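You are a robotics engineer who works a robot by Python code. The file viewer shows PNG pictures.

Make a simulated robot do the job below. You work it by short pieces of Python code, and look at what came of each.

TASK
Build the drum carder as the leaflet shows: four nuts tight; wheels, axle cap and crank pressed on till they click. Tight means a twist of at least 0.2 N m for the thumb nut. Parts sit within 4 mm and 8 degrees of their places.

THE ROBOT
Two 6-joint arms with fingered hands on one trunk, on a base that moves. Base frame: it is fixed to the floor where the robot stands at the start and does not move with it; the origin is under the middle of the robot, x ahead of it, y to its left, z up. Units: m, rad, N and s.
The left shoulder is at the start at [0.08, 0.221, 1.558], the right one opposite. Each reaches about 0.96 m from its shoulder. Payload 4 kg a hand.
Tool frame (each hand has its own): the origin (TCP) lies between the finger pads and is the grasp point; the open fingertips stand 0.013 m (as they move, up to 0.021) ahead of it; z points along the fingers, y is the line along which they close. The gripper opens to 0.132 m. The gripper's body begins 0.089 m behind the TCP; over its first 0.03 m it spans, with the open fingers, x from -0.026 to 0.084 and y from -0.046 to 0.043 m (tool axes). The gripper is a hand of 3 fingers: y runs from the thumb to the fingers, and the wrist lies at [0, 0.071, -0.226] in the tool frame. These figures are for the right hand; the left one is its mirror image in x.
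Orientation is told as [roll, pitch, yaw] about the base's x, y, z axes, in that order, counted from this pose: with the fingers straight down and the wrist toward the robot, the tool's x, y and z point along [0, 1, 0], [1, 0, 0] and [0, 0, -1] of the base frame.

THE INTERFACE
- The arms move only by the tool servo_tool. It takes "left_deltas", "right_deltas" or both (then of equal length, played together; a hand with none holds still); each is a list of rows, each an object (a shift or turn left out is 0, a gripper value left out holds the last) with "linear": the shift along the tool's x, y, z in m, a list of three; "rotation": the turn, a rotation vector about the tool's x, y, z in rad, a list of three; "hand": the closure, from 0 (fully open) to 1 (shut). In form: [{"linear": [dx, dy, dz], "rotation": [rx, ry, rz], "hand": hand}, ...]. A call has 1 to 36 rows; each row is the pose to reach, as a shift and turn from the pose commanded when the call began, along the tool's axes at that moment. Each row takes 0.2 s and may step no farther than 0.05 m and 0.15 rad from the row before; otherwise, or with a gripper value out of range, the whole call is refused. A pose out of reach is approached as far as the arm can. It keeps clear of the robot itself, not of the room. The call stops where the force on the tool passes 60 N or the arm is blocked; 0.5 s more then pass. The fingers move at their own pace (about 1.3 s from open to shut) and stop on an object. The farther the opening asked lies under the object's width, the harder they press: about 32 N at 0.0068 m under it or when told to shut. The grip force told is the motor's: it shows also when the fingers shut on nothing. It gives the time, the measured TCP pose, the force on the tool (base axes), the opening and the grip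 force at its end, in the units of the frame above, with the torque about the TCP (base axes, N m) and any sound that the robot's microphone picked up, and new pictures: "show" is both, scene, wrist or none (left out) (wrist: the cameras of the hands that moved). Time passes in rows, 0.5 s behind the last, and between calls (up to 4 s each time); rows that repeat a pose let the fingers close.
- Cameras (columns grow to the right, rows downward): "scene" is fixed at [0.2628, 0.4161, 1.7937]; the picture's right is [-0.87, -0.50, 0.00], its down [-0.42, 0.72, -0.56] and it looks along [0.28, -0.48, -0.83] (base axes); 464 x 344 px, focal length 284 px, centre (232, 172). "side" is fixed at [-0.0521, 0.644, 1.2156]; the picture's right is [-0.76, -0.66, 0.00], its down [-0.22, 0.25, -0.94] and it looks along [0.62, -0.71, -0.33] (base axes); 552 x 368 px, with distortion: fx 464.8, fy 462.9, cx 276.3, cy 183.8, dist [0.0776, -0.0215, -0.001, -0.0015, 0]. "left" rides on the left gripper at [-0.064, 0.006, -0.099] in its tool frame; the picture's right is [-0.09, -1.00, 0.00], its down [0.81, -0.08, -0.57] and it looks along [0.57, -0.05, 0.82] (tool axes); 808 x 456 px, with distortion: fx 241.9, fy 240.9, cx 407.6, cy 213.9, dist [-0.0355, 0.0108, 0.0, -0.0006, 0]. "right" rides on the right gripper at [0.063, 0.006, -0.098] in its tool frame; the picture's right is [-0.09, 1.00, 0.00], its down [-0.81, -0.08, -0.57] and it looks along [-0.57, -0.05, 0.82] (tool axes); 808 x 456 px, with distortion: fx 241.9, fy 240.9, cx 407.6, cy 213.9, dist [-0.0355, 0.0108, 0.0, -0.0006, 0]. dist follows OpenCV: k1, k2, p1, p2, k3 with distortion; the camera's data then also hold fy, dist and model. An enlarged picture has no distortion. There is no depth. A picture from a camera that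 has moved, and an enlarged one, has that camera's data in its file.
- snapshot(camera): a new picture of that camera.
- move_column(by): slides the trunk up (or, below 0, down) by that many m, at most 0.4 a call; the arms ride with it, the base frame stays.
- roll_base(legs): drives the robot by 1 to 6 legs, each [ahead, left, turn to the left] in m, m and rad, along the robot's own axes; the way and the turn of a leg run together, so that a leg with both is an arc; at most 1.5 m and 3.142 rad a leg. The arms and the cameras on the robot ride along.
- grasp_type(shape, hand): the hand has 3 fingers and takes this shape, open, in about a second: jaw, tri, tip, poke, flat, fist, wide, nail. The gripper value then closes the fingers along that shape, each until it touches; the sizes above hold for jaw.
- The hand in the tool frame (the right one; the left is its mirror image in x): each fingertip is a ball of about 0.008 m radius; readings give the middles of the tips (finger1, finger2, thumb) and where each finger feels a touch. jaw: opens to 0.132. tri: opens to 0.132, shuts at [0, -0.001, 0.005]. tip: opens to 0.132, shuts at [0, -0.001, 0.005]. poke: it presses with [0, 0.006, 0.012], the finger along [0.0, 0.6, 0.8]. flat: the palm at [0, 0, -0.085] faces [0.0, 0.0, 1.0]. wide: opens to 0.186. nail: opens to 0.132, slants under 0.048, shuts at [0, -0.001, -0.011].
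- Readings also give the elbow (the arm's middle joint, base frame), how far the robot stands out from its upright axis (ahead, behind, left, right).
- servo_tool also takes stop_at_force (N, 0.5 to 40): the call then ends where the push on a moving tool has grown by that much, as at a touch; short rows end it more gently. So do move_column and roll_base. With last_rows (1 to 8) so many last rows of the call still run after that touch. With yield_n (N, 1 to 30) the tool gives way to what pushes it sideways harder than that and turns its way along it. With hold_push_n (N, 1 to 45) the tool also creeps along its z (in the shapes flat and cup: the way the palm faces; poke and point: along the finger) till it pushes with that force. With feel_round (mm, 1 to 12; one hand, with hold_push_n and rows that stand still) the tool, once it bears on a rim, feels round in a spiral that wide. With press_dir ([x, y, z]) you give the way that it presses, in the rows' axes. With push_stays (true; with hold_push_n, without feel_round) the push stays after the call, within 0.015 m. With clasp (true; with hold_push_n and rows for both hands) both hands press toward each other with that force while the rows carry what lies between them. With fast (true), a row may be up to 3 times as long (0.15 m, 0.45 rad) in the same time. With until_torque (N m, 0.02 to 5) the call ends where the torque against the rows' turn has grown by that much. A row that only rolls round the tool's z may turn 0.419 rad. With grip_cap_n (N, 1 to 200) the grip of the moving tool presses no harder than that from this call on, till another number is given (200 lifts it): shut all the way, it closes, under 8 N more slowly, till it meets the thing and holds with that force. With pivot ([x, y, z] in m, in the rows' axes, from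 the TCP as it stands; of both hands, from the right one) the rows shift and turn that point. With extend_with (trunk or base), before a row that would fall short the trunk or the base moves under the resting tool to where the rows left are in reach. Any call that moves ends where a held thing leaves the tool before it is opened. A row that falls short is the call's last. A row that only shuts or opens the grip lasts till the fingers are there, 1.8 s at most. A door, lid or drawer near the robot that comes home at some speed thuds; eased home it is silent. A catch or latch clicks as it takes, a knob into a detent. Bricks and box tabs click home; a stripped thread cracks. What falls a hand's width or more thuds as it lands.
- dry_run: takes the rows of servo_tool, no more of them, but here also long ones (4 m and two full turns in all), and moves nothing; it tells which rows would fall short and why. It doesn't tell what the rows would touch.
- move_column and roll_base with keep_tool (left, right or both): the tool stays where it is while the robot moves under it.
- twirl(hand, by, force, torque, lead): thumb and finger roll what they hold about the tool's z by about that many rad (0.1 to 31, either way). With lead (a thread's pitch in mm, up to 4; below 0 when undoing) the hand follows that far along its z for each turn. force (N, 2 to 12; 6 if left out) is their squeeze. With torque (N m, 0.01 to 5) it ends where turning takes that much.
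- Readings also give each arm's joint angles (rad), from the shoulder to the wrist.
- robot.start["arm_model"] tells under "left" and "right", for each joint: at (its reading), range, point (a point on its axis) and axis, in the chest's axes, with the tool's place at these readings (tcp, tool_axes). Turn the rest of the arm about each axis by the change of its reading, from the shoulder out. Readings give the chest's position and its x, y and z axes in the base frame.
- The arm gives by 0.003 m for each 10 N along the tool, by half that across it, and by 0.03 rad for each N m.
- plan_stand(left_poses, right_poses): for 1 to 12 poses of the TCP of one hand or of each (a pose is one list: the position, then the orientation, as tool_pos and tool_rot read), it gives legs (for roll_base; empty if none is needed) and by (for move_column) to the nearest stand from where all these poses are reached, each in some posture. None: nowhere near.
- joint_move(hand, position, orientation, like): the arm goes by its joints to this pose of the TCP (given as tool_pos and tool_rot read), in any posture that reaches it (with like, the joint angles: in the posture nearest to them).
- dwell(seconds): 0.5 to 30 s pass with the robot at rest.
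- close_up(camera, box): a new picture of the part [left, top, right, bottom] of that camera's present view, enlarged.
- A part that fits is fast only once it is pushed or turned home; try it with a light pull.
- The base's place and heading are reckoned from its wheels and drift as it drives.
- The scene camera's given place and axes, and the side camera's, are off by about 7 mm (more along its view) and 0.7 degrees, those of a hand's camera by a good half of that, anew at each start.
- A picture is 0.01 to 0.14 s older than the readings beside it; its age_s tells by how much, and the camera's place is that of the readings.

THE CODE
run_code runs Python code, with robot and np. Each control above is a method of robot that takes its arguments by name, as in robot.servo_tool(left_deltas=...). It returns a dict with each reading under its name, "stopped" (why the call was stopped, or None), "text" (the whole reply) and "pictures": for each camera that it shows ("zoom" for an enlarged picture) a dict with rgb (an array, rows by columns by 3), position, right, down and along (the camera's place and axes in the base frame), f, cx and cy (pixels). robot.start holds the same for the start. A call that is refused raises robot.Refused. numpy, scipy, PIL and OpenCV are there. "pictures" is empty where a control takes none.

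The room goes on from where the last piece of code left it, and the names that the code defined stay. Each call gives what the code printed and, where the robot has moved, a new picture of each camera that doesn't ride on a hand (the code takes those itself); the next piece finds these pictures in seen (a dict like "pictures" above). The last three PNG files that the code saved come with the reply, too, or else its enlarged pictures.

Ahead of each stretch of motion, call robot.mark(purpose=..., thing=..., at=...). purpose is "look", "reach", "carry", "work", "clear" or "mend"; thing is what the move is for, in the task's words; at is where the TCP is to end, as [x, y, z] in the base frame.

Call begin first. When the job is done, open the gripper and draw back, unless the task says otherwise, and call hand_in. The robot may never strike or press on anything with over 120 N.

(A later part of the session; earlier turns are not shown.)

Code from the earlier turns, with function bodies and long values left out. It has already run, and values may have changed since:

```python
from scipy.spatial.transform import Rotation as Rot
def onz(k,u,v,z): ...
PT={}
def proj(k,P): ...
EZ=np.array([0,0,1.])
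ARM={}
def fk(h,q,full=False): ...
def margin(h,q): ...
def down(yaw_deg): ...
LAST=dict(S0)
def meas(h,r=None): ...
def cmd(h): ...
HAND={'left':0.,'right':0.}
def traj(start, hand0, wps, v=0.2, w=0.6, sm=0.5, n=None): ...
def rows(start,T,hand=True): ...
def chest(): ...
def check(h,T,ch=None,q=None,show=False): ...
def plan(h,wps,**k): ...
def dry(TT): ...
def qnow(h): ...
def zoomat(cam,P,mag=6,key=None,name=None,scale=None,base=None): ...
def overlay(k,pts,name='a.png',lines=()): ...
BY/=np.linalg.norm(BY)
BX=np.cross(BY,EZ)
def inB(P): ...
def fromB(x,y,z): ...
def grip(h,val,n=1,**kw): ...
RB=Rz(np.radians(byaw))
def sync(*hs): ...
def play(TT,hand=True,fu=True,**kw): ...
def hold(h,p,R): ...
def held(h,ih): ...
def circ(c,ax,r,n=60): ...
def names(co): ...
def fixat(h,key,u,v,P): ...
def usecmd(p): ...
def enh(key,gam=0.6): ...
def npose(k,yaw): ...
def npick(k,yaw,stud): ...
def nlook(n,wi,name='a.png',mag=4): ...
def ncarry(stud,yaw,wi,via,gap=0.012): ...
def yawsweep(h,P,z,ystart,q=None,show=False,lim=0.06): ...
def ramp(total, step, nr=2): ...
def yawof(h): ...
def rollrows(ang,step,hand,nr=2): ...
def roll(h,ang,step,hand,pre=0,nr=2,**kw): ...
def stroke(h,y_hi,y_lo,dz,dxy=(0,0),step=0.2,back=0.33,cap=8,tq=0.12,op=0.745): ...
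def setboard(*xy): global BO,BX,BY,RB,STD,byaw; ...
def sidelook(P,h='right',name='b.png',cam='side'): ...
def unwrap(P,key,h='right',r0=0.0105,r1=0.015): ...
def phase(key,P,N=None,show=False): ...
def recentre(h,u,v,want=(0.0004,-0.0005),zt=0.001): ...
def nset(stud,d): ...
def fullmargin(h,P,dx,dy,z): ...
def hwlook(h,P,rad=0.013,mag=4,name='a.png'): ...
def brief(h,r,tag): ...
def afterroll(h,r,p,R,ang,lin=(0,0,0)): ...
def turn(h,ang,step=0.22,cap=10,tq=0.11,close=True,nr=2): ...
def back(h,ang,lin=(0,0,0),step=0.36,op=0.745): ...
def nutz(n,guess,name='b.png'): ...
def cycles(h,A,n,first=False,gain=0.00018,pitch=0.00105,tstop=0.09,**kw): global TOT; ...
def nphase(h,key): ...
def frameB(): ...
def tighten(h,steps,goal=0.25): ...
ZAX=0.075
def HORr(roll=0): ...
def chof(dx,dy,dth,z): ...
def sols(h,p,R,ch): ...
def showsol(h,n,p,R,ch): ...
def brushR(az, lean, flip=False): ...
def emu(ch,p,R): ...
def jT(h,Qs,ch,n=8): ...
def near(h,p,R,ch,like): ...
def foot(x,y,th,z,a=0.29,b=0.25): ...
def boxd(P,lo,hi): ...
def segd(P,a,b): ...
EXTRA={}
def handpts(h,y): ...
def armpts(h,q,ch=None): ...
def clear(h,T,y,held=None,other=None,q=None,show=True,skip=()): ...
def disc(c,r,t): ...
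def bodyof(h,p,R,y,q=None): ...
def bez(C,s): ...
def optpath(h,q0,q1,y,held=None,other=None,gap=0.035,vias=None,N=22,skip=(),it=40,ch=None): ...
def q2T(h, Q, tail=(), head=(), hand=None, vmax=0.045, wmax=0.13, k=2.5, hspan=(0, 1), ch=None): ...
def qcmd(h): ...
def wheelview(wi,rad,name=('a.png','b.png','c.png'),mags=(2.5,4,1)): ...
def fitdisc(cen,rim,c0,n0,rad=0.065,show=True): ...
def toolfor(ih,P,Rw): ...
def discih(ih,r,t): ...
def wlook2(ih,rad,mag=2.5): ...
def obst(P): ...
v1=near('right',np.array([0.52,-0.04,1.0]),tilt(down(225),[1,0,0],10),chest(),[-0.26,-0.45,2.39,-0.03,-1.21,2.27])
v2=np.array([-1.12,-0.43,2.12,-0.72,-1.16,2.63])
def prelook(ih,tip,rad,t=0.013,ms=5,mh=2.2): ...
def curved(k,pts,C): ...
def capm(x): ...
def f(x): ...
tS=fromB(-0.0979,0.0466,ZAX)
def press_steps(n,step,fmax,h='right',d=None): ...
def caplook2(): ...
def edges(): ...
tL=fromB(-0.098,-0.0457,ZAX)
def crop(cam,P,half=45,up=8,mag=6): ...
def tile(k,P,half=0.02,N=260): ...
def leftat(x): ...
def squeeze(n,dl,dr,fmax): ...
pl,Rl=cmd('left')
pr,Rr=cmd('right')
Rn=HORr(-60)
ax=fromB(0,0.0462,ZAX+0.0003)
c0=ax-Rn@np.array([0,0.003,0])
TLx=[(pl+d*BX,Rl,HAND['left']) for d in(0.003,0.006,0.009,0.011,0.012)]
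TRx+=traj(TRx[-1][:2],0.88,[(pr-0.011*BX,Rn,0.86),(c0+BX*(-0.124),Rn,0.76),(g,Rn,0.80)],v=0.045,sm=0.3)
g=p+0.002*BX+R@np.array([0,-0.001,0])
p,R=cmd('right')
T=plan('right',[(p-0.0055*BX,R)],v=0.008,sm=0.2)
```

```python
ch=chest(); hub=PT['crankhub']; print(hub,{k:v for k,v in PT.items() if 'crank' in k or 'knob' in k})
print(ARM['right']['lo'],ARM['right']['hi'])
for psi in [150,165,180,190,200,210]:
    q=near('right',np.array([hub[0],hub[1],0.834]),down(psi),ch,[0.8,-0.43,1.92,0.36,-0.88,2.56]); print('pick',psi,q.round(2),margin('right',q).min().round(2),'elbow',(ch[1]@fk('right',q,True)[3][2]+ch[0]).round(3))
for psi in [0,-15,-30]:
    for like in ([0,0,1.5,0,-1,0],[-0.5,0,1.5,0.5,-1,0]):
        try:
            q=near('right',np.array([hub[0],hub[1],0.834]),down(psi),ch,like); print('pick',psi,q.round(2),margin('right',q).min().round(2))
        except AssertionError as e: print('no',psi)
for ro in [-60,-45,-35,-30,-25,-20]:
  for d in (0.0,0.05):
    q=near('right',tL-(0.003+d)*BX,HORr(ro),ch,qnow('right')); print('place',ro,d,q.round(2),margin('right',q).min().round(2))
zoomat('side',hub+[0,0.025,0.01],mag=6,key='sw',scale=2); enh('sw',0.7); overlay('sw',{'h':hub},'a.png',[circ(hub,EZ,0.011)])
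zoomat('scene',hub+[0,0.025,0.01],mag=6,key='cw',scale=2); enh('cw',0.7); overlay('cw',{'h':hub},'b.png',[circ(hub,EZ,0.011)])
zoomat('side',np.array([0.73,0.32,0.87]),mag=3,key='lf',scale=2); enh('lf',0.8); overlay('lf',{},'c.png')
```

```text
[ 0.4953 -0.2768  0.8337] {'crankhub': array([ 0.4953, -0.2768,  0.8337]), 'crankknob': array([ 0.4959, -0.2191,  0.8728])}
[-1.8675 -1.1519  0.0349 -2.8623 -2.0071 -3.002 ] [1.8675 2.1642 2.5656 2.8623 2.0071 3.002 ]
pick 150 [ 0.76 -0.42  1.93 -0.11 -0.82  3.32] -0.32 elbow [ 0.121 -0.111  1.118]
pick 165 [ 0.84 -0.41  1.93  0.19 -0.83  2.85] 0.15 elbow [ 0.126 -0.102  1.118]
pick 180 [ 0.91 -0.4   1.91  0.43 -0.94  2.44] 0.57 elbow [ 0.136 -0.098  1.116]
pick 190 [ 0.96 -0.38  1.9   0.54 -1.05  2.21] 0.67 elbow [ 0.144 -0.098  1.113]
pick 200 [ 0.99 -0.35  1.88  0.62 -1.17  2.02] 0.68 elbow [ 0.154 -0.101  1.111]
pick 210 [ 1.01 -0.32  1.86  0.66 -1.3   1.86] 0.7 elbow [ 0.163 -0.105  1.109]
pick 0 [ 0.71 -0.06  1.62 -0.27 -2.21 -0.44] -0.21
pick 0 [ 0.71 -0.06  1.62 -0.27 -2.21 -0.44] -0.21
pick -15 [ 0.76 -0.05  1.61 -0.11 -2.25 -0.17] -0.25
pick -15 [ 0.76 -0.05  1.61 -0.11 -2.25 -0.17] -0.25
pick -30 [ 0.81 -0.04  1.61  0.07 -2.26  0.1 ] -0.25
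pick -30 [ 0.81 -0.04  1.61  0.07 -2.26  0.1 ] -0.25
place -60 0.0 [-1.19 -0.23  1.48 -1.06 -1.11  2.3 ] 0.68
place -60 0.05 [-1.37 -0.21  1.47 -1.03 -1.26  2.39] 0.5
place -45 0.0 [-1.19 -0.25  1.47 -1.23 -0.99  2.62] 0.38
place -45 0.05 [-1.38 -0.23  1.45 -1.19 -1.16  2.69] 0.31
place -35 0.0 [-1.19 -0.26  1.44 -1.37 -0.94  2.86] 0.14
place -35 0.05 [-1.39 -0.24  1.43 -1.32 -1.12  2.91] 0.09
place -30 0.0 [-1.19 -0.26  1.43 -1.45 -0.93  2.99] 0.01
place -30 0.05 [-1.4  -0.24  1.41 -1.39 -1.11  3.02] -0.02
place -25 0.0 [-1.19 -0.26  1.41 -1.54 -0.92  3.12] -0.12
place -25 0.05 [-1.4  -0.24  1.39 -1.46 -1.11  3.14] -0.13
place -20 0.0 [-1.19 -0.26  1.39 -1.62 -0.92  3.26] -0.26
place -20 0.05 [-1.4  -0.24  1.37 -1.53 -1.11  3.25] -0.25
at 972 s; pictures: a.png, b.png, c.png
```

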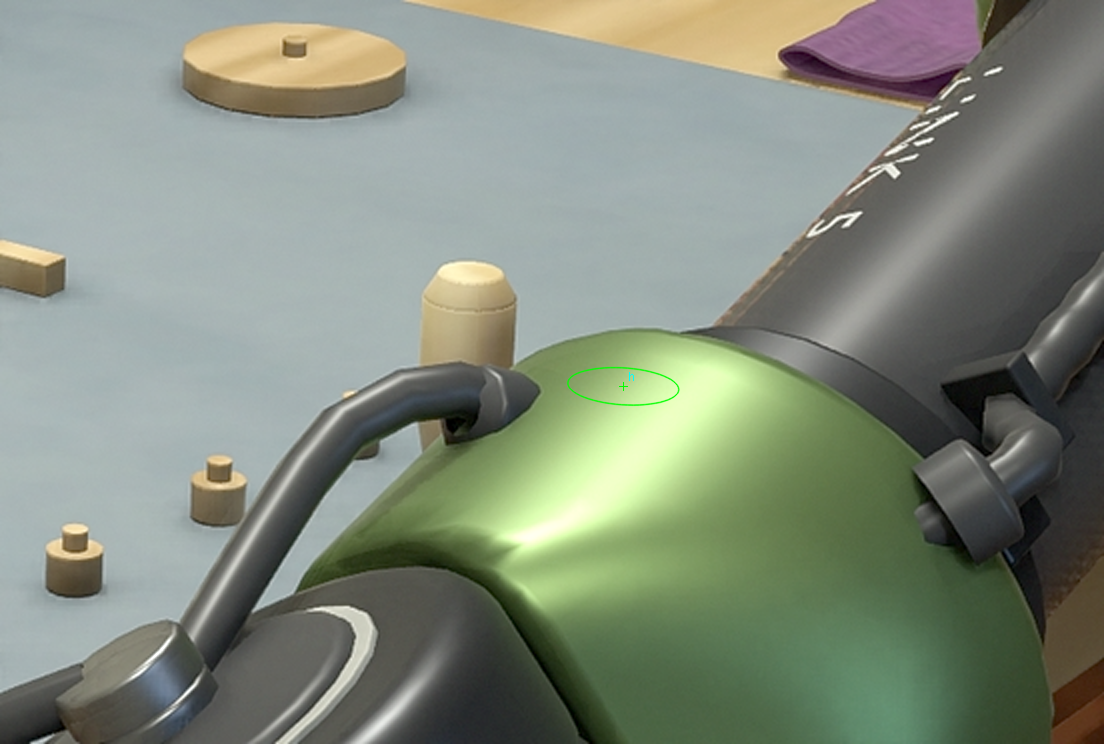

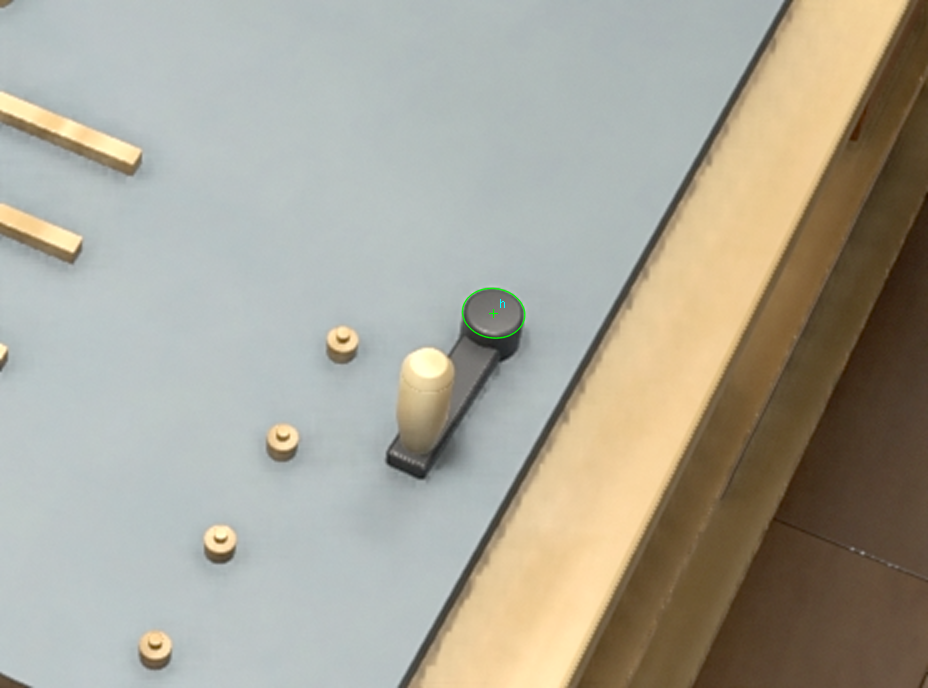

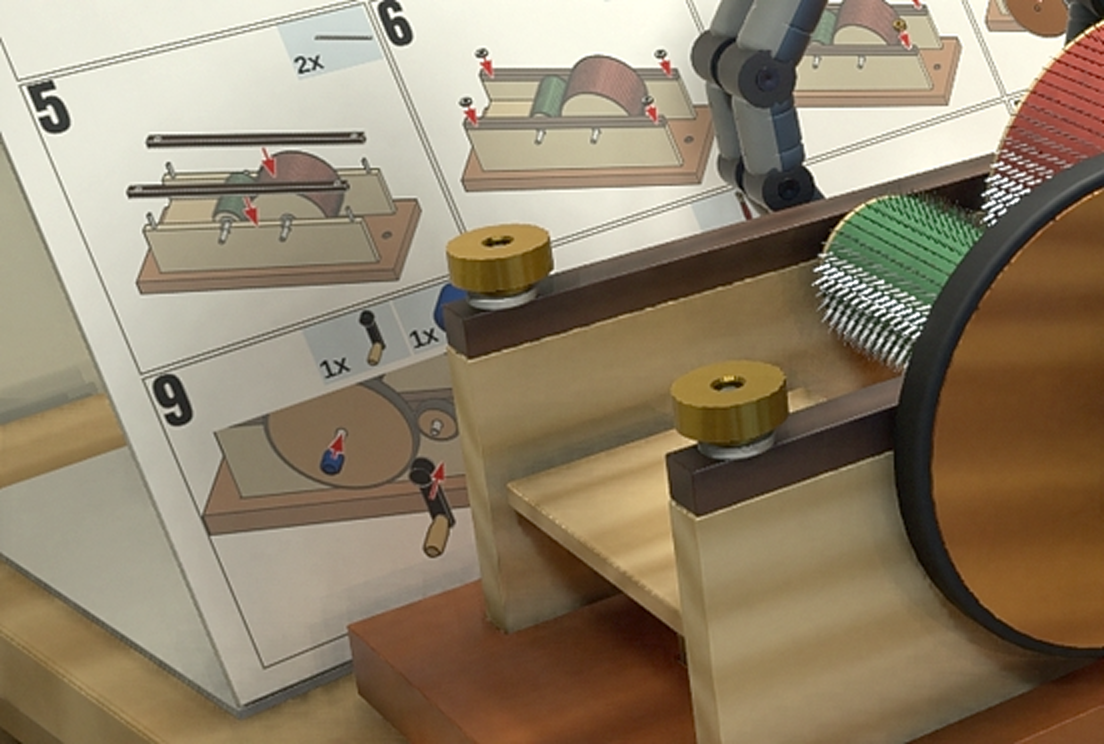

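```python
Rp=down(205); hubc=np.array([0.4953,-0.2768,0.8337])
pg=hubc-Rp@np.array([0,0.0021,0])+[0,0,0.0003]
oth=bodyof('left',*cmd('left'),0.046,q=qnow('left'))
p,R=cmd('right'); ch=chest()
pb=p-0.045*BX
q0=near('right',pb,R,ch,qnow('right')); q1=near('right',pg+[0,0,0.065],Rp,ch,[1.0,-0.33,1.87,0.64,-1.23,1.94])
print(q0.round(2),q1.round(2),np.round(v1,2),np.round(v2,2))
best=None
for vi in (None,[q0*0.5+0.5*np.array(v2),v2,0.5*(np.array(v2)+q1),0.2*np.array(v2)+0.8*q1]):
    Q=optpath('right',q0,q1,0.028,other=oth,vias=vi)
    T=q2T('right',Q,head=[(pb,R,0.5)],tail=[(pg+[0,0,0.022],Rp,0.5)],hand=0.72,hspan=(0,0.001))
    check('right',T); clear('right',T,0.028,other=oth); 
    P=np.array([t[0] for t in T]); print(P[::3].round(3))
    if best is None: best=(Q,T)
    else: alt=(Q,T)
```

```text
[-1.32  0.04  1.2  -1.05 -1.21  2.38] [ 0.99 -0.34  2.07  0.61 -1.38  2.06] [ 0.25 -0.33  2.32  0.57 -1.38  2.58] [-1.12 -0.43  2.12 -0.72 -1.16  2.63]
 opt cost 0.0227 len 0.531 viol 0.002
 check right 27 rows; margin(row,joint) (np.float64(0.375), 9, 5) max dq 0.16 ik err 0.0 q end [ 0.99 -0.34  1.94  0.63 -1.28  1.98]
 clear right {'crank': (np.float64(0.002), 26, 0), 'bigw': (np.float64(0.014), 0, 8), 'axles': (np.float64(0.017), 0, 4), 'mat': (np.float64(0.025), 26, 8), 'frame': (np.float64(0.03), 0, 8), 'nuts': (np.float64(0.032), 12, 10), 'table': (np.float64(0.038), 0, 10), 'smallw': (np.float64(0.04), 5, 0), 'board': (np.float64(0.042), 0, 8), 'drum': (np.float64(0.048), 0, 4)}
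[[ 0.458  0.225  0.896]
 [ 0.42   0.201  0.895]
 [ 0.424  0.089  0.891]
 [ 0.436 -0.016  0.895]
 [ 0.45  -0.086  0.901]
 [ 0.476 -0.136  0.906]
 [ 0.505 -0.19   0.916]
 [ 0.51  -0.247  0.914]
 [ 0.498 -0.276  0.874]]
 opt cost 0.0219 len 0.571 viol 0.001
 check right 26 rows; margin(row,joint) (np.float64(0.288), 15, 2) max dq 0.18 ik err 0.0 q end [ 0.99 -0.34  1.94  0.63 -1.28  1.98]
 clear right {'crank': (np.float64(0.002), 25, 0), 'bigw': (np.float64(0.014), 0, 8), 'axles': (np.float64(0.017), 0, 4), 'mat': (np.float64(0.025), 25, 8), 'frame': (np.float64(0.03), 0, 8), 'smallw': (np.float64(0.032), 7, 8), 'nuts': (np.float64(0.033), 11, 8), 'drum': (np.float64(0.034), 10, 8), 'other': (np.float64(0.035), 10, 16), 'table': (np.float64(0.038), 0, 10), 'board': (np.float64(0.042), 0, 8)}
[[ 0.458  0.225  0.896]
 [ 0.421  0.21   0.908]
 [ 0.431  0.143  0.95 ]
 [ 0.457  0.07   0.982]
 [ 0.49  -0.004  0.991]
 [ 0.519 -0.081  0.979]
 [ 0.531 -0.166  0.952]
 [ 0.51  -0.254  0.912]
 [ 0.497 -0.276  0.861]]
at 972 s; pictures: none, as the robot has not moved
```

```python
Q,T=best; p,R=cmd('right'); T=[(p,R,0.86),(p,R,0.74)]+T
dry({'right':T}); dry({'right':[T[-1],(pg,Rp,0.72)]})
```

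```text
dry: every row is in reach
right fingertips at the last pose, as now bent (base frame): [[0.487, -0.292, 0.85], [0.481, -0.268, 0.851], [0.504, -0.27, 0.853]]
 dry: right hand would fall short: row 1, 2 (row 1: the arm would meet the robot's body; short by 0.12 m and 0.593 rad; another posture of the arm reaches the last pose; with extend_with the robot looks for a place from which the rows are in reach)
right fingertips at the last pose, as now bent (base frame): [[0.488, -0.292, 0.828], [0.481, -0.268, 0.829], [0.504, -0.27, 0.831]]
at 972 s; pictures: scene, side
```

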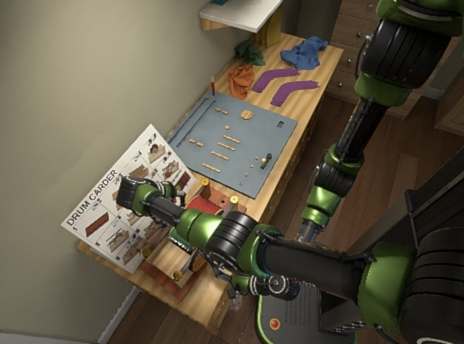

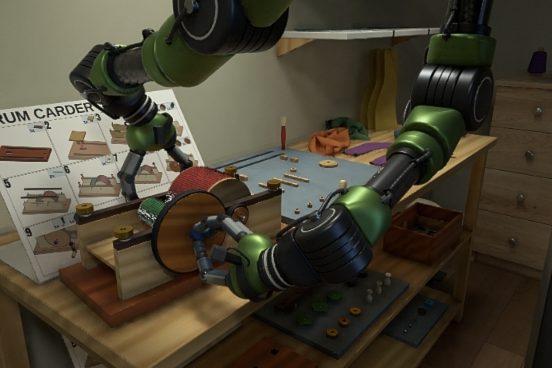

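```python
rr=robot.dry_run(right_deltas=rows(cmd('right'),T+[(pg,Rp,0.72)])); print(rr['text'])
if 'every row' in rr['text']:
    robot.mark(purpose='reach',thing='crank',at=list(map(float,pg)))
    r=play({'right':T})
    hwlook('right',hubc,rad=0.011,mag=4)
    print(LAST['right_fingertips'])
```

```text
every row is in reach
right fingertips at the last pose, as now bent (base frame): [[0.488, -0.292, 0.828], [0.481, -0.268, 0.829], [0.504, -0.27, 0.831]]
t 979.5 stopped: None | chest z 1.4755
  right [ 0.4969 -0.2773  0.855 ] rpy [  -0.06    0.11 -154.87] F [-0.3, -0.7, -0.4] T [-0.01, -0.02, -0.01] w 0.0359 gf 0.1 q [ 1.01 -0.35  1.94  0.64 -1.28  1.97]
  > right joints allow a turn about the tool's z of: [0.349, -1.047]
pred px [532.6 274.8]
[[0.0122, 0.0269, 0.0048], [-0.0116, 0.0261, 0.0049], [0.0005, -0.028, 0.0041]]
at 980 s; pictures: scene, side, a.png
```

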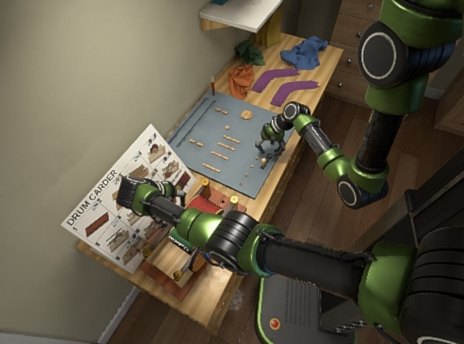

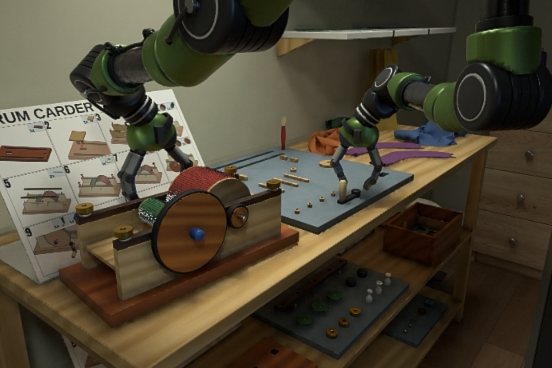

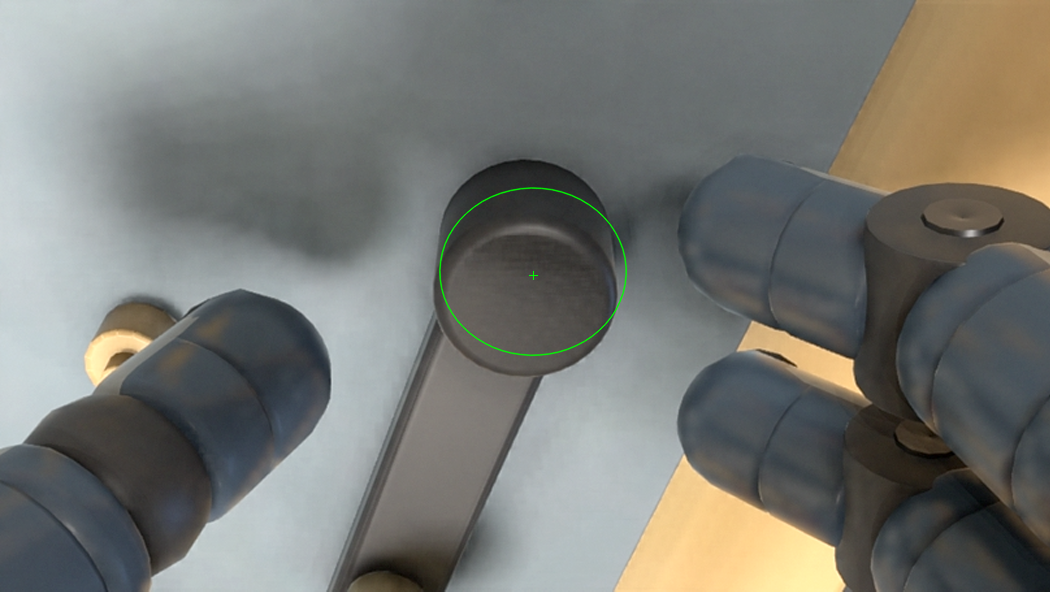

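```python
sidelook(hubc)
p,R=cmd('right')
for z in (0.8317,0.8337,0.8357):
    a=onz('hw',526,297,z); print(z,((a-hubc)*1000).round(1), 'diam',np.linalg.norm(onz('hw',434,297,z-0.001)-onz('hw',618,297,z-0.001)).round(4))
print('bottom rim',onz('hw',526,160,0.8175)-hubc, np.linalg.norm(onz('hw',526,160,0.8175)[:2]-onz('hw',526,297,0.8337)[:2]))
print('arm width',np.linalg.norm(onz('hw',398,410,0.8235)-onz('hw',505,455,0.8235)))
```

```text
side pred [552.  374.4]
0.8317 [-0.7  4.1 -2. ] diam 0.0225
0.8337 [-0.3  3.1  0. ] diam 0.0222
0.8357 [0.1 2.  2. ] diam 0.0218
bottom rim [ 0.0034 -0.0069 -0.0162] 0.010603885929497578
arm width 0.016421754494114003
at 980 s; pictures: b.png
```

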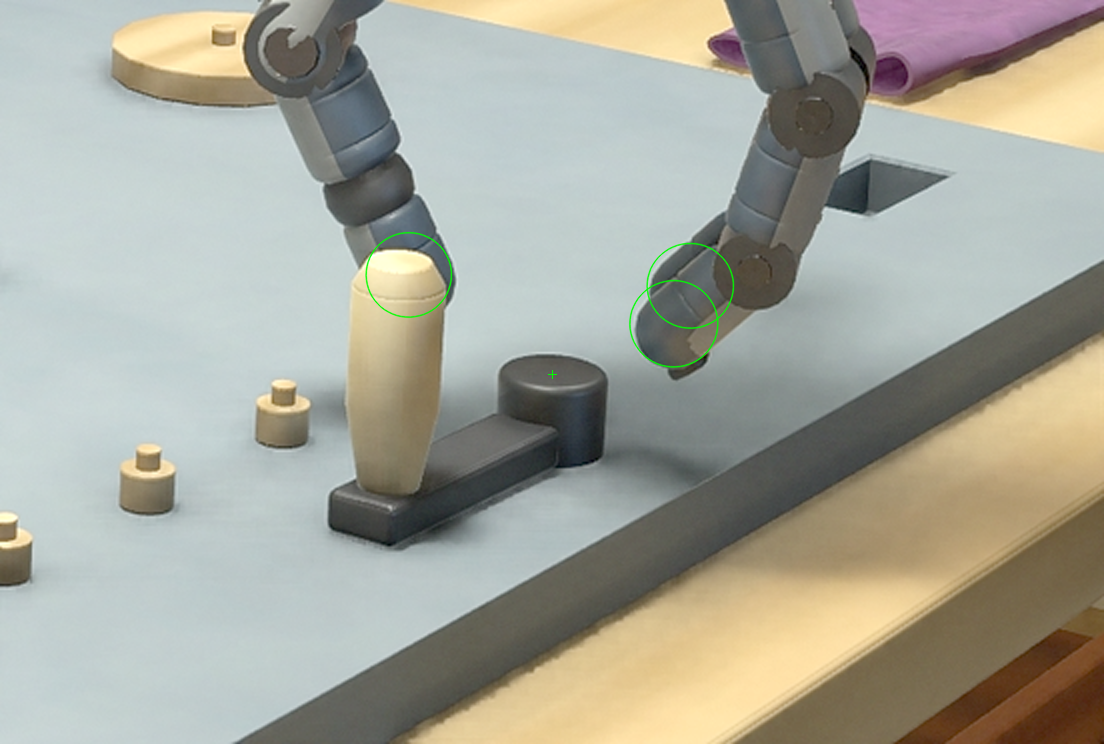

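```python
fixat('right','hw',526,297,hubc)
robot.mark(purpose='reach',thing='crank',at=list(map(float,pg)))
T=plan('right',[(pg+[0,0,0.010],Rp,0.73),(pg+[0,0,0.0005],Rp,0.76)],v=0.04,sm=0.3)
r=play({'right':T},fu=False); hwlook('right',hubc,rad=0.011,mag=4); sidelook(hubc); print(LAST['right_fingertips'])
```

```text
shift est mm [ 0.3 -3.1  0. ]
t 980.9 stopped: None | chest z 1.4755
  right [ 0.4962 -0.2719  0.8346] rpy [  -0.06    0.11 -154.87] F [-0.4, 0.5, 0.7] T [0.01, -0.02, -0.01] w 0.0323 gf 0.1 q [ 1.   -0.35  1.88  0.65 -1.23  1.94]
  > right joints allow a turn about the tool's z of: [0.349, -1.222]
pred px [524.5 310.8]
side pred [552.  374.4]
[[0.0115, 0.0232, 0.0052], [-0.0119, 0.0232, 0.0049], [0.0007, -0.0243, 0.0042]]
at 981 s; pictures: scene, side, a.png, b.png
```

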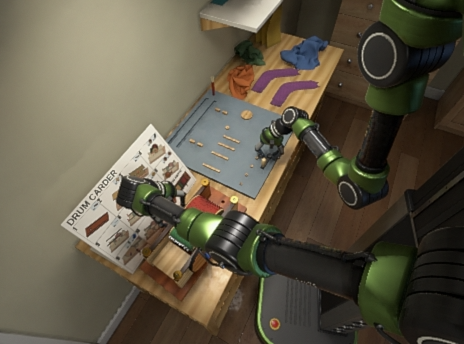

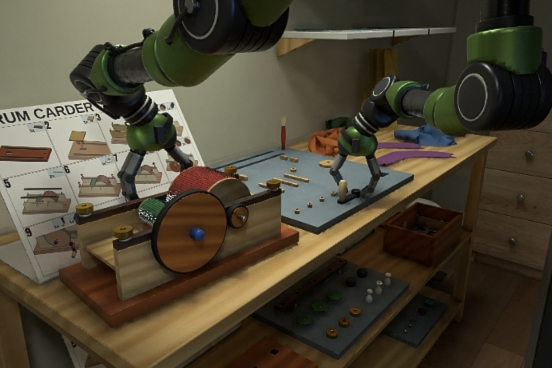

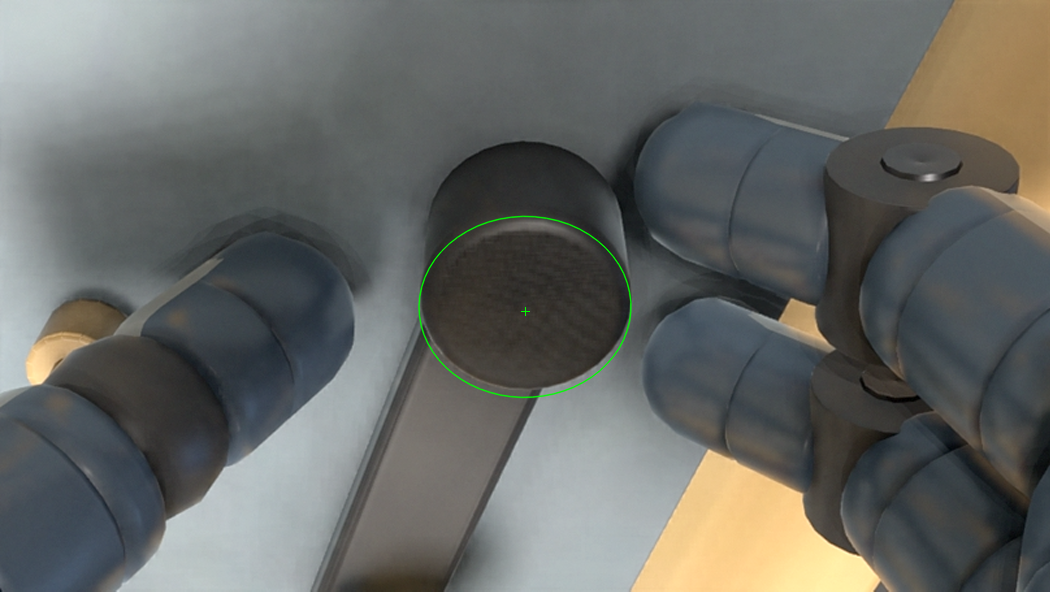

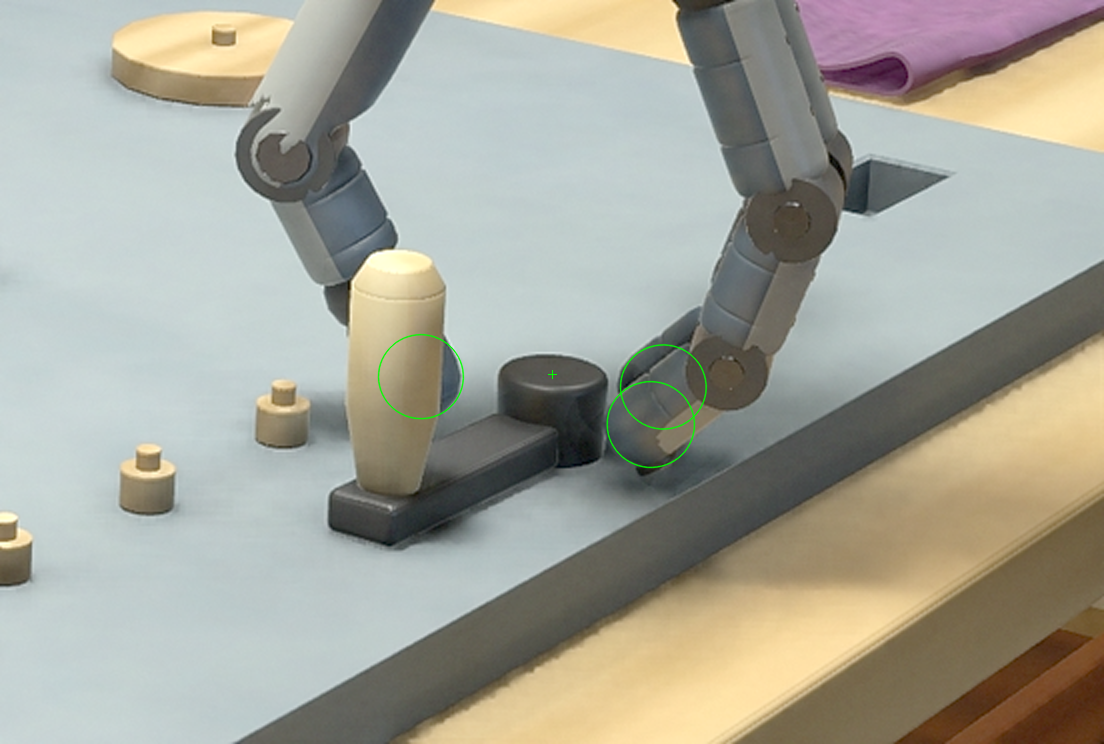

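```python
r=grip('right',1.0,grip_cap_n=14); hwlook('right',hubc,rad=0.011,mag=4)
ihC=hold('right',hubc-[0,0,0.0162],np.diag([1.,-1,-1]))  # mouth centre, z = into the axle
print(ihC)
```

```text
t 982.3 stopped: None | chest z 1.4755
  right [ 0.496  -0.2718  0.8347] rpy [   0.      0.   -155.33] F [-0.3, 0.3, 0.6] T [-0.01, 0.02, -0.01] w 0.0144 gf 8.4 q [ 1.   -0.35  1.88  0.64 -1.23  1.95]
  > left_mean force: [-0.04, 0.05, 0.08]
  > right_mean force: [0.09, 0.08, 0.1]
  > right_touch: [[0.0082, 0.0123, 0.0042], [-0.0076, 0.0092, 0.0026], [-0.0001, -0.008, 0.0022]]
  > right joints allow a turn about the tool's z of: [0.349, -1.222]
  tips [[0.0122, 0.0154, 0.0054], [-0.0125, 0.012, 0.0048], [0.0004, -0.0138, 0.0028]]
pred px [524.3 321.1]
(array([-0.    ,  0.0021,  0.017 ]), array([[ 0.4226,  0.9063,  0.    ],
       [-0.9063,  0.4226,  0.    ],
       [ 0.    ,  0.    ,  1.    ]]))
at 982 s; pictures: scene, side, a.png
```

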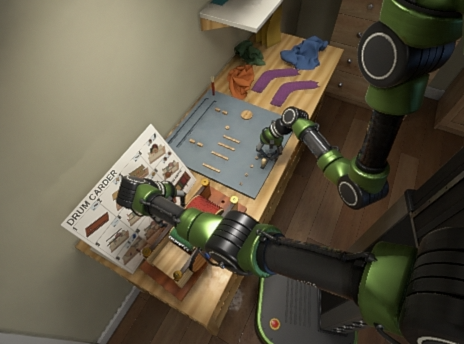

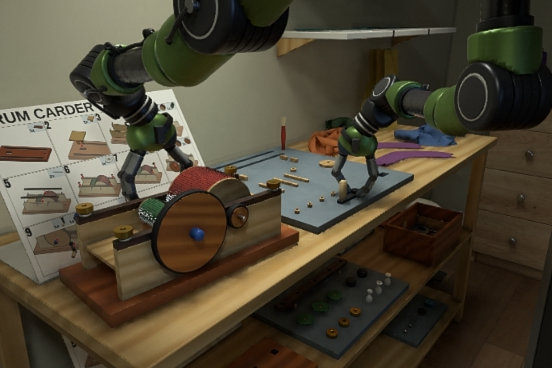

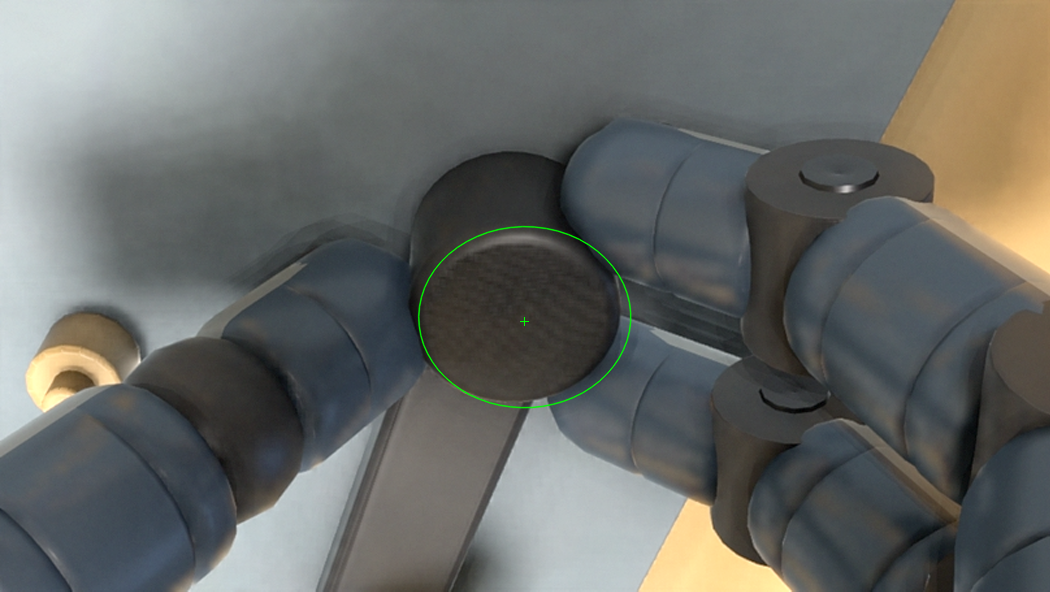

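```python
EXTRA.pop('crank',None)
p,R=cmd('right')
robot.mark(purpose='carry',thing='crank',at=list(map(float,tL-0.003*BX)))
T=plan('right',[(p+[0,0,0.008],R,None,0.025),(p+[0,0,0.03],R,None,0.05)],sm=0.3); r=play({'right':T},fu=False,grip_cap_n=11); print(LAST['right_fingertips'])
def crankpts(M,Rm):
    # object frame: z into the axle (mouth side), -y along the arm
    L=[circ(M,Rm[:,2],0.011),circ(M-0.0162*Rm[:,2],Rm[:,2],0.011)]
    for z in(0,-0.008): L.append([M+Rm@np.array(v) for v in[(0.008,-0.008,z),(0.008,-0.067,z),(-0.008,-0.067,z),(-0.008,-0.008,z)]])
    L.append(circ(M+Rm@np.array([0.0006,-0.0577,-0.0553]),Rm[:,2],0.005))
    return L
def cranklook(ms=6,mh=2.5):
    M,Rm=held('right',ihC); L=crankpts(M,Rm); c=M+Rm@np.array([0,-0.025,-0.02])
    z=zoomat('side',c,mag=ms,key='sw',scale=2); enh('sw',0.7); overlay('sw',{'':M},'a.png',L)
    z=zoomat('right',M+Rm@np.array([0,-0.015,-0.012]),mag=mh,key='hw',scale=1.5); usecmd(z); enh('hw',0.7); overlay('hw',{'':M},'b.png',L); print('hand top',proj('hw',M-0.0162*Rm[:,2]).round(1),'mouth',proj('hw',M).round(1))
cranklook()
```

```text
t 984.1 stopped: None | chest z 1.4755
  right [ 0.4965 -0.2721  0.8648] rpy [   0.      0.   -155.33] F [0.6, 0.8, 0.3] T [-0.02, -0.01, 0.0] w 0.0135 gf 11.3 q [ 1.   -0.36  1.98  0.63 -1.29  2.  ]
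  > right_touch: [[0.0074, 0.0111, 0.0038], [-0.0072, 0.008, 0.0031], [-0.0001, -0.0079, 0.0029]]
  > right joints allow a turn about the tool's z of: [0.349, -1.047]
[[0.0115, 0.015, 0.0055], [-0.0114, 0.012, 0.0041], [0.0004, -0.0138, 0.0028]]
hand top [645.  281.3] mouth [644.4 228.1]
at 984 s; pictures: scene, side, a.png, b.png
```

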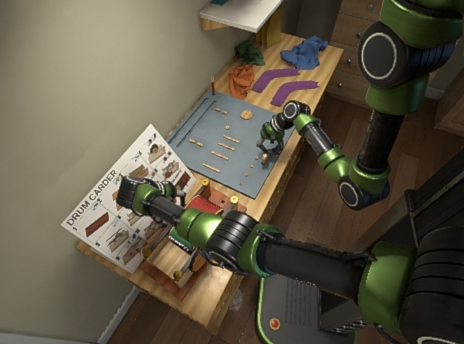

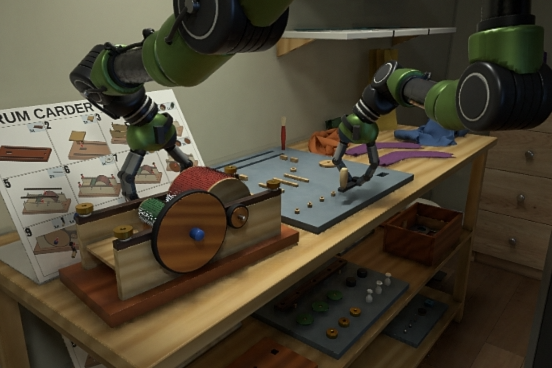

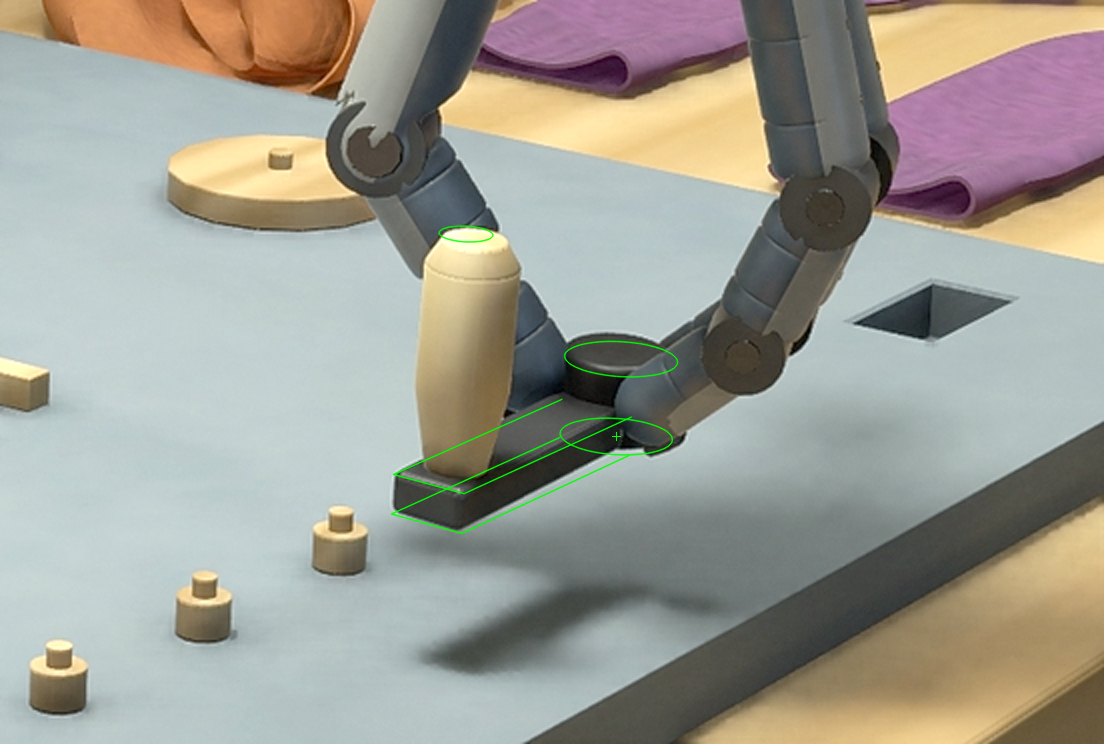

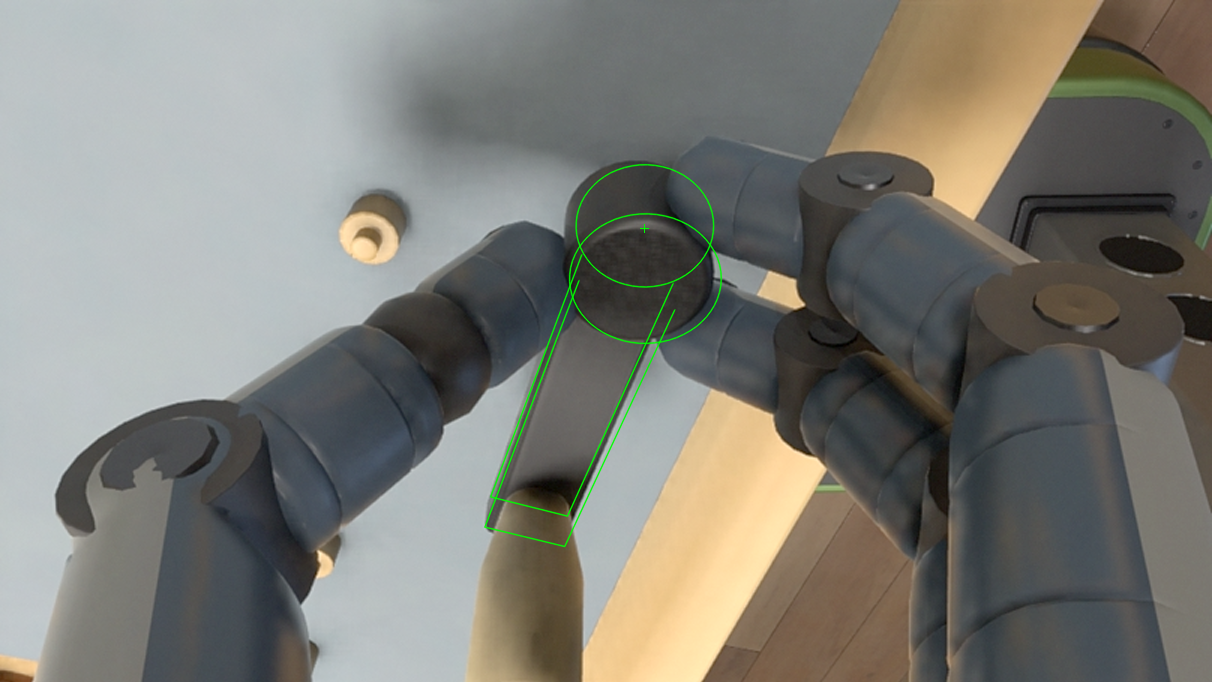

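```python
ihC=(np.array([0.0003,0.0008,0.0162]),Rot.from_euler('x',2.1,degrees=True).as_matrix()@ihC[1]); print(ihC[1][:,2])
M,Rm=held('right',ihC); L=crankpts(M,Rm)
z=zoomat('right',M+Rm@np.array([0,-0.015,-0.012]),mag=2.5,key='hw',scale=1.5); usecmd(z); enh('hw',0.7); overlay('hw',{'':M},'b.png',L)
z=zoomat('side',(tL+tS)/2,mag=6,key='sw',scale=2); enh('sw',0.6); overlay('sw',{'':tL},'a.png',[circ(tL,BX,0.003),circ(tL+0.013*BX,BX,0.005),circ(tL+0.013*BX,BX,0.0225)]); print(proj('sw',tL),proj('sw',tL-0.001*BX)-proj('sw',tL),proj('sw',tL+0.001*EZ)-proj('sw',tL),proj('sw',tL+0.001*BY)-proj('sw',tL))
z=zoomat('scene',tL,mag=6,key='cw',scale=2); enh('cw',0.6); overlay('cw',{'':tL},'c.png',[circ(tL,BX,0.003),circ(tL+0.013*BX,BX,0.0225)]); print(proj('cw',tL))
```

```text
[ 0.     -0.0366  0.9993]
[801.8248 276.9505] [4.6551 2.0286] [-0.1392 -6.4962] [-5.3439  1.9858]
[467.1084 346.9275]
at 984 s; pictures: b.png, a.png, c.png
```

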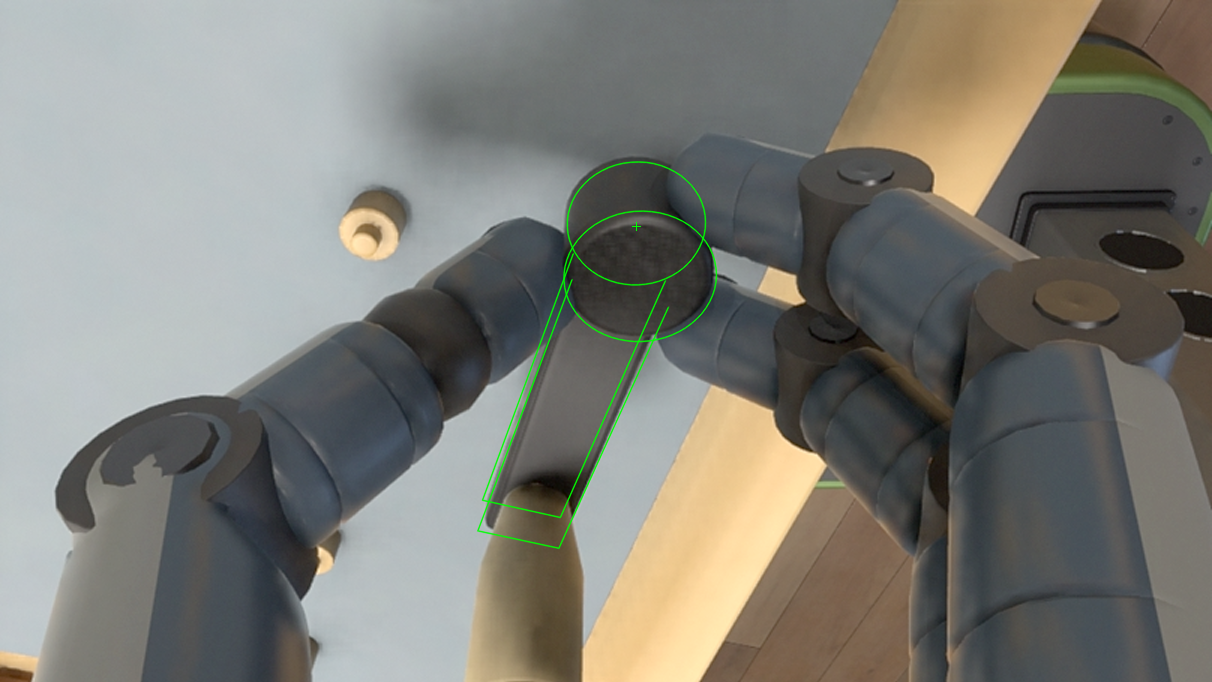

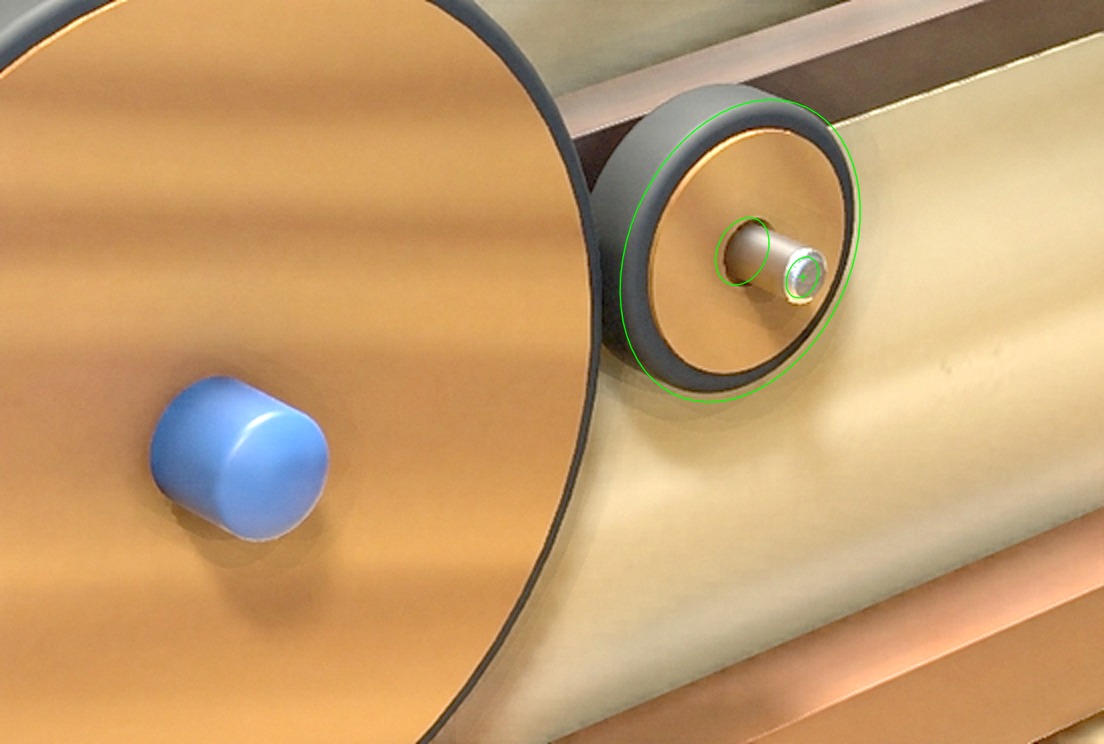

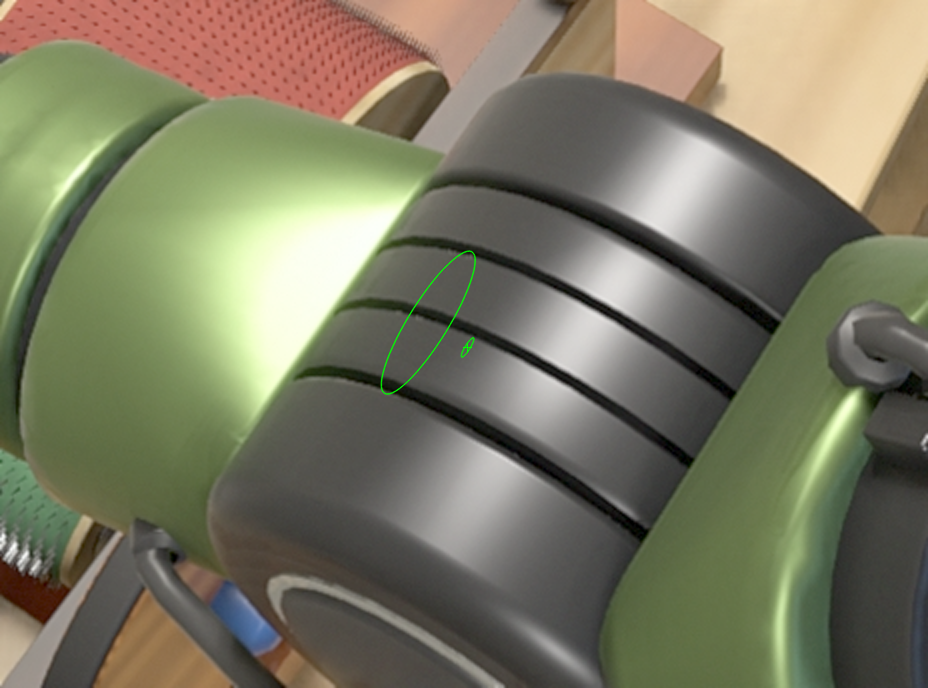

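```python
tL=fromB(-0.0988,-0.0461,ZAX)
Rw=HORr(-37)@ihC[1]; z0=Rw[:,2]; axs=np.cross(z0,BX); Rw=Rot.from_rotvec(axs/np.linalg.norm(axs)*np.arcsin(np.linalg.norm(axs))).as_matrix()@Rw
print('arm dir B',(-Rw[:,1]@RB).round(3)); RwC=Rw
pc_,RC=toolfor(ihC,tL,RwC)
Po=np.array([[0,0,-0.008]]+[[0,-y,-0.004] for y in(0.015,0.03,0.045,0.06)]+[[0,-0.058,-z] for z in(0.015,0.025,0.035,0.047)]); ro=np.array([0.013]+[0.009]*4+[0.009]*4)
HC=(np.repeat(ihC[0]+Po@ihC[1].T,2,0),np.repeat(ro,2))
p,R=cmd('right'); ch=chest()
q0=near('right',p+[0,0,0.02],R,ch,qnow('right')); q1=near('right',pc_-0.045*BX+[0,0,0.004],RC,ch,[-1.39,-0.24,1.43,-1.32,-1.12,2.91]); print(q1.round(2))
cands=[]
for vi in (None,[0.6*q0+0.4*np.array(v1),v1,0.3*np.array(v1)+0.7*np.array(v2),0.5*(np.array(v2)+q1)]):
    Q=optpath('right',q0,q1,0.016,held=HC,other=oth,vias=vi,gap=0.04)
    T=q2T('right',Q,head=[(p+[0,0,0.02],R,1)],tail=[(pc_-0.013*BX,RC,0.4)],vmax=0.04,wmax=0.115)
    check('right',T); clear('right',T,0.016,held=HC,other=oth); dry({'right':T})
    P=np.array([t[0] for t in T]); print(P[::3].round(3)); cands.append(T)
```

```text
arm dir B [-0.    -0.208 -0.978]
[-1.42 -0.21  1.4  -1.3  -1.19  2.88]
 opt cost 0.0189 len 0.457 viol 0.002
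 check right 27 rows; margin(row,joint) (np.float64(0.121), 18, 5) max dq 0.15 ik err 0.0 q end [-1.3  -0.22  1.4  -1.34 -1.08  2.86]
 clear right {'axles': (np.float64(0.008), 26, 17), 'board': (np.float64(0.022), 26, 25), 'smallw': (np.float64(0.022), 26, 17), 'bigw': (np.float64(0.029), 26, 17), 'table': (np.float64(0.032), 26, 25), 'mat': (np.float64(0.032), 0, 17), 'frame': (np.float64(0.038), 26, 17), 'nuts': (np.float64(0.038), 12, 10), 'drum': (np.float64(0.055), 26, 17)}
 dry: every row is in reach
right fingertips at the last pose, as now bent (base frame): [[0.436, 0.131, 0.917], [0.434, 0.119, 0.896], [0.436, 0.147, 0.89]]
[[ 0.498 -0.275  0.87 ]
 [ 0.519 -0.241  0.894]
 [ 0.52  -0.189  0.905]
 [ 0.487 -0.139  0.914]
 [ 0.452 -0.101  0.921]
 [ 0.434 -0.059  0.924]
 [ 0.42   0.008  0.92 ]
 [ 0.407  0.093  0.913]
 [ 0.423  0.134  0.9  ]]
 opt cost 0.0185 len 0.49 viol 0.001
 check right 26 rows; margin(row,joint) (np.float64(0.121), 18, 5) max dq 0.17 ik err 0.0 q end [-1.3  -0.22  1.4  -1.34 -1.08  2.86]
 clear right {'axles': (np.float64(0.008), 25, 17), 'board': (np.float64(0.022), 25, 25), 'smallw': (np.float64(0.022), 25, 17), 'bigw': (np.float64(0.029), 25, 17), 'table': (np.float64(0.032), 25, 25), 'mat': (np.float64(0.032), 0, 17), 'frame': (np.float64(0.038), 25, 17), 'nuts': (np.float64(0.038), 12, 9), 'drum': (np.float64(0.055), 25, 17)}
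 dry: every row is in reach
right fingertips at the last pose, as now bent (base frame): [[0.436, 0.131, 0.917], [0.434, 0.119, 0.896], [0.436, 0.147, 0.89]]
[[ 0.498 -0.275  0.871]
 [ 0.526 -0.226  0.911]
 [ 0.526 -0.151  0.944]
 [ 0.493 -0.087  0.97 ]
 [ 0.457 -0.038  0.981]
 [ 0.431  0.009  0.971]
 [ 0.412  0.063  0.943]
 [ 0.406  0.12   0.911]
 [ 0.433  0.133  0.899]]
at 984 s; pictures: scene, side
```

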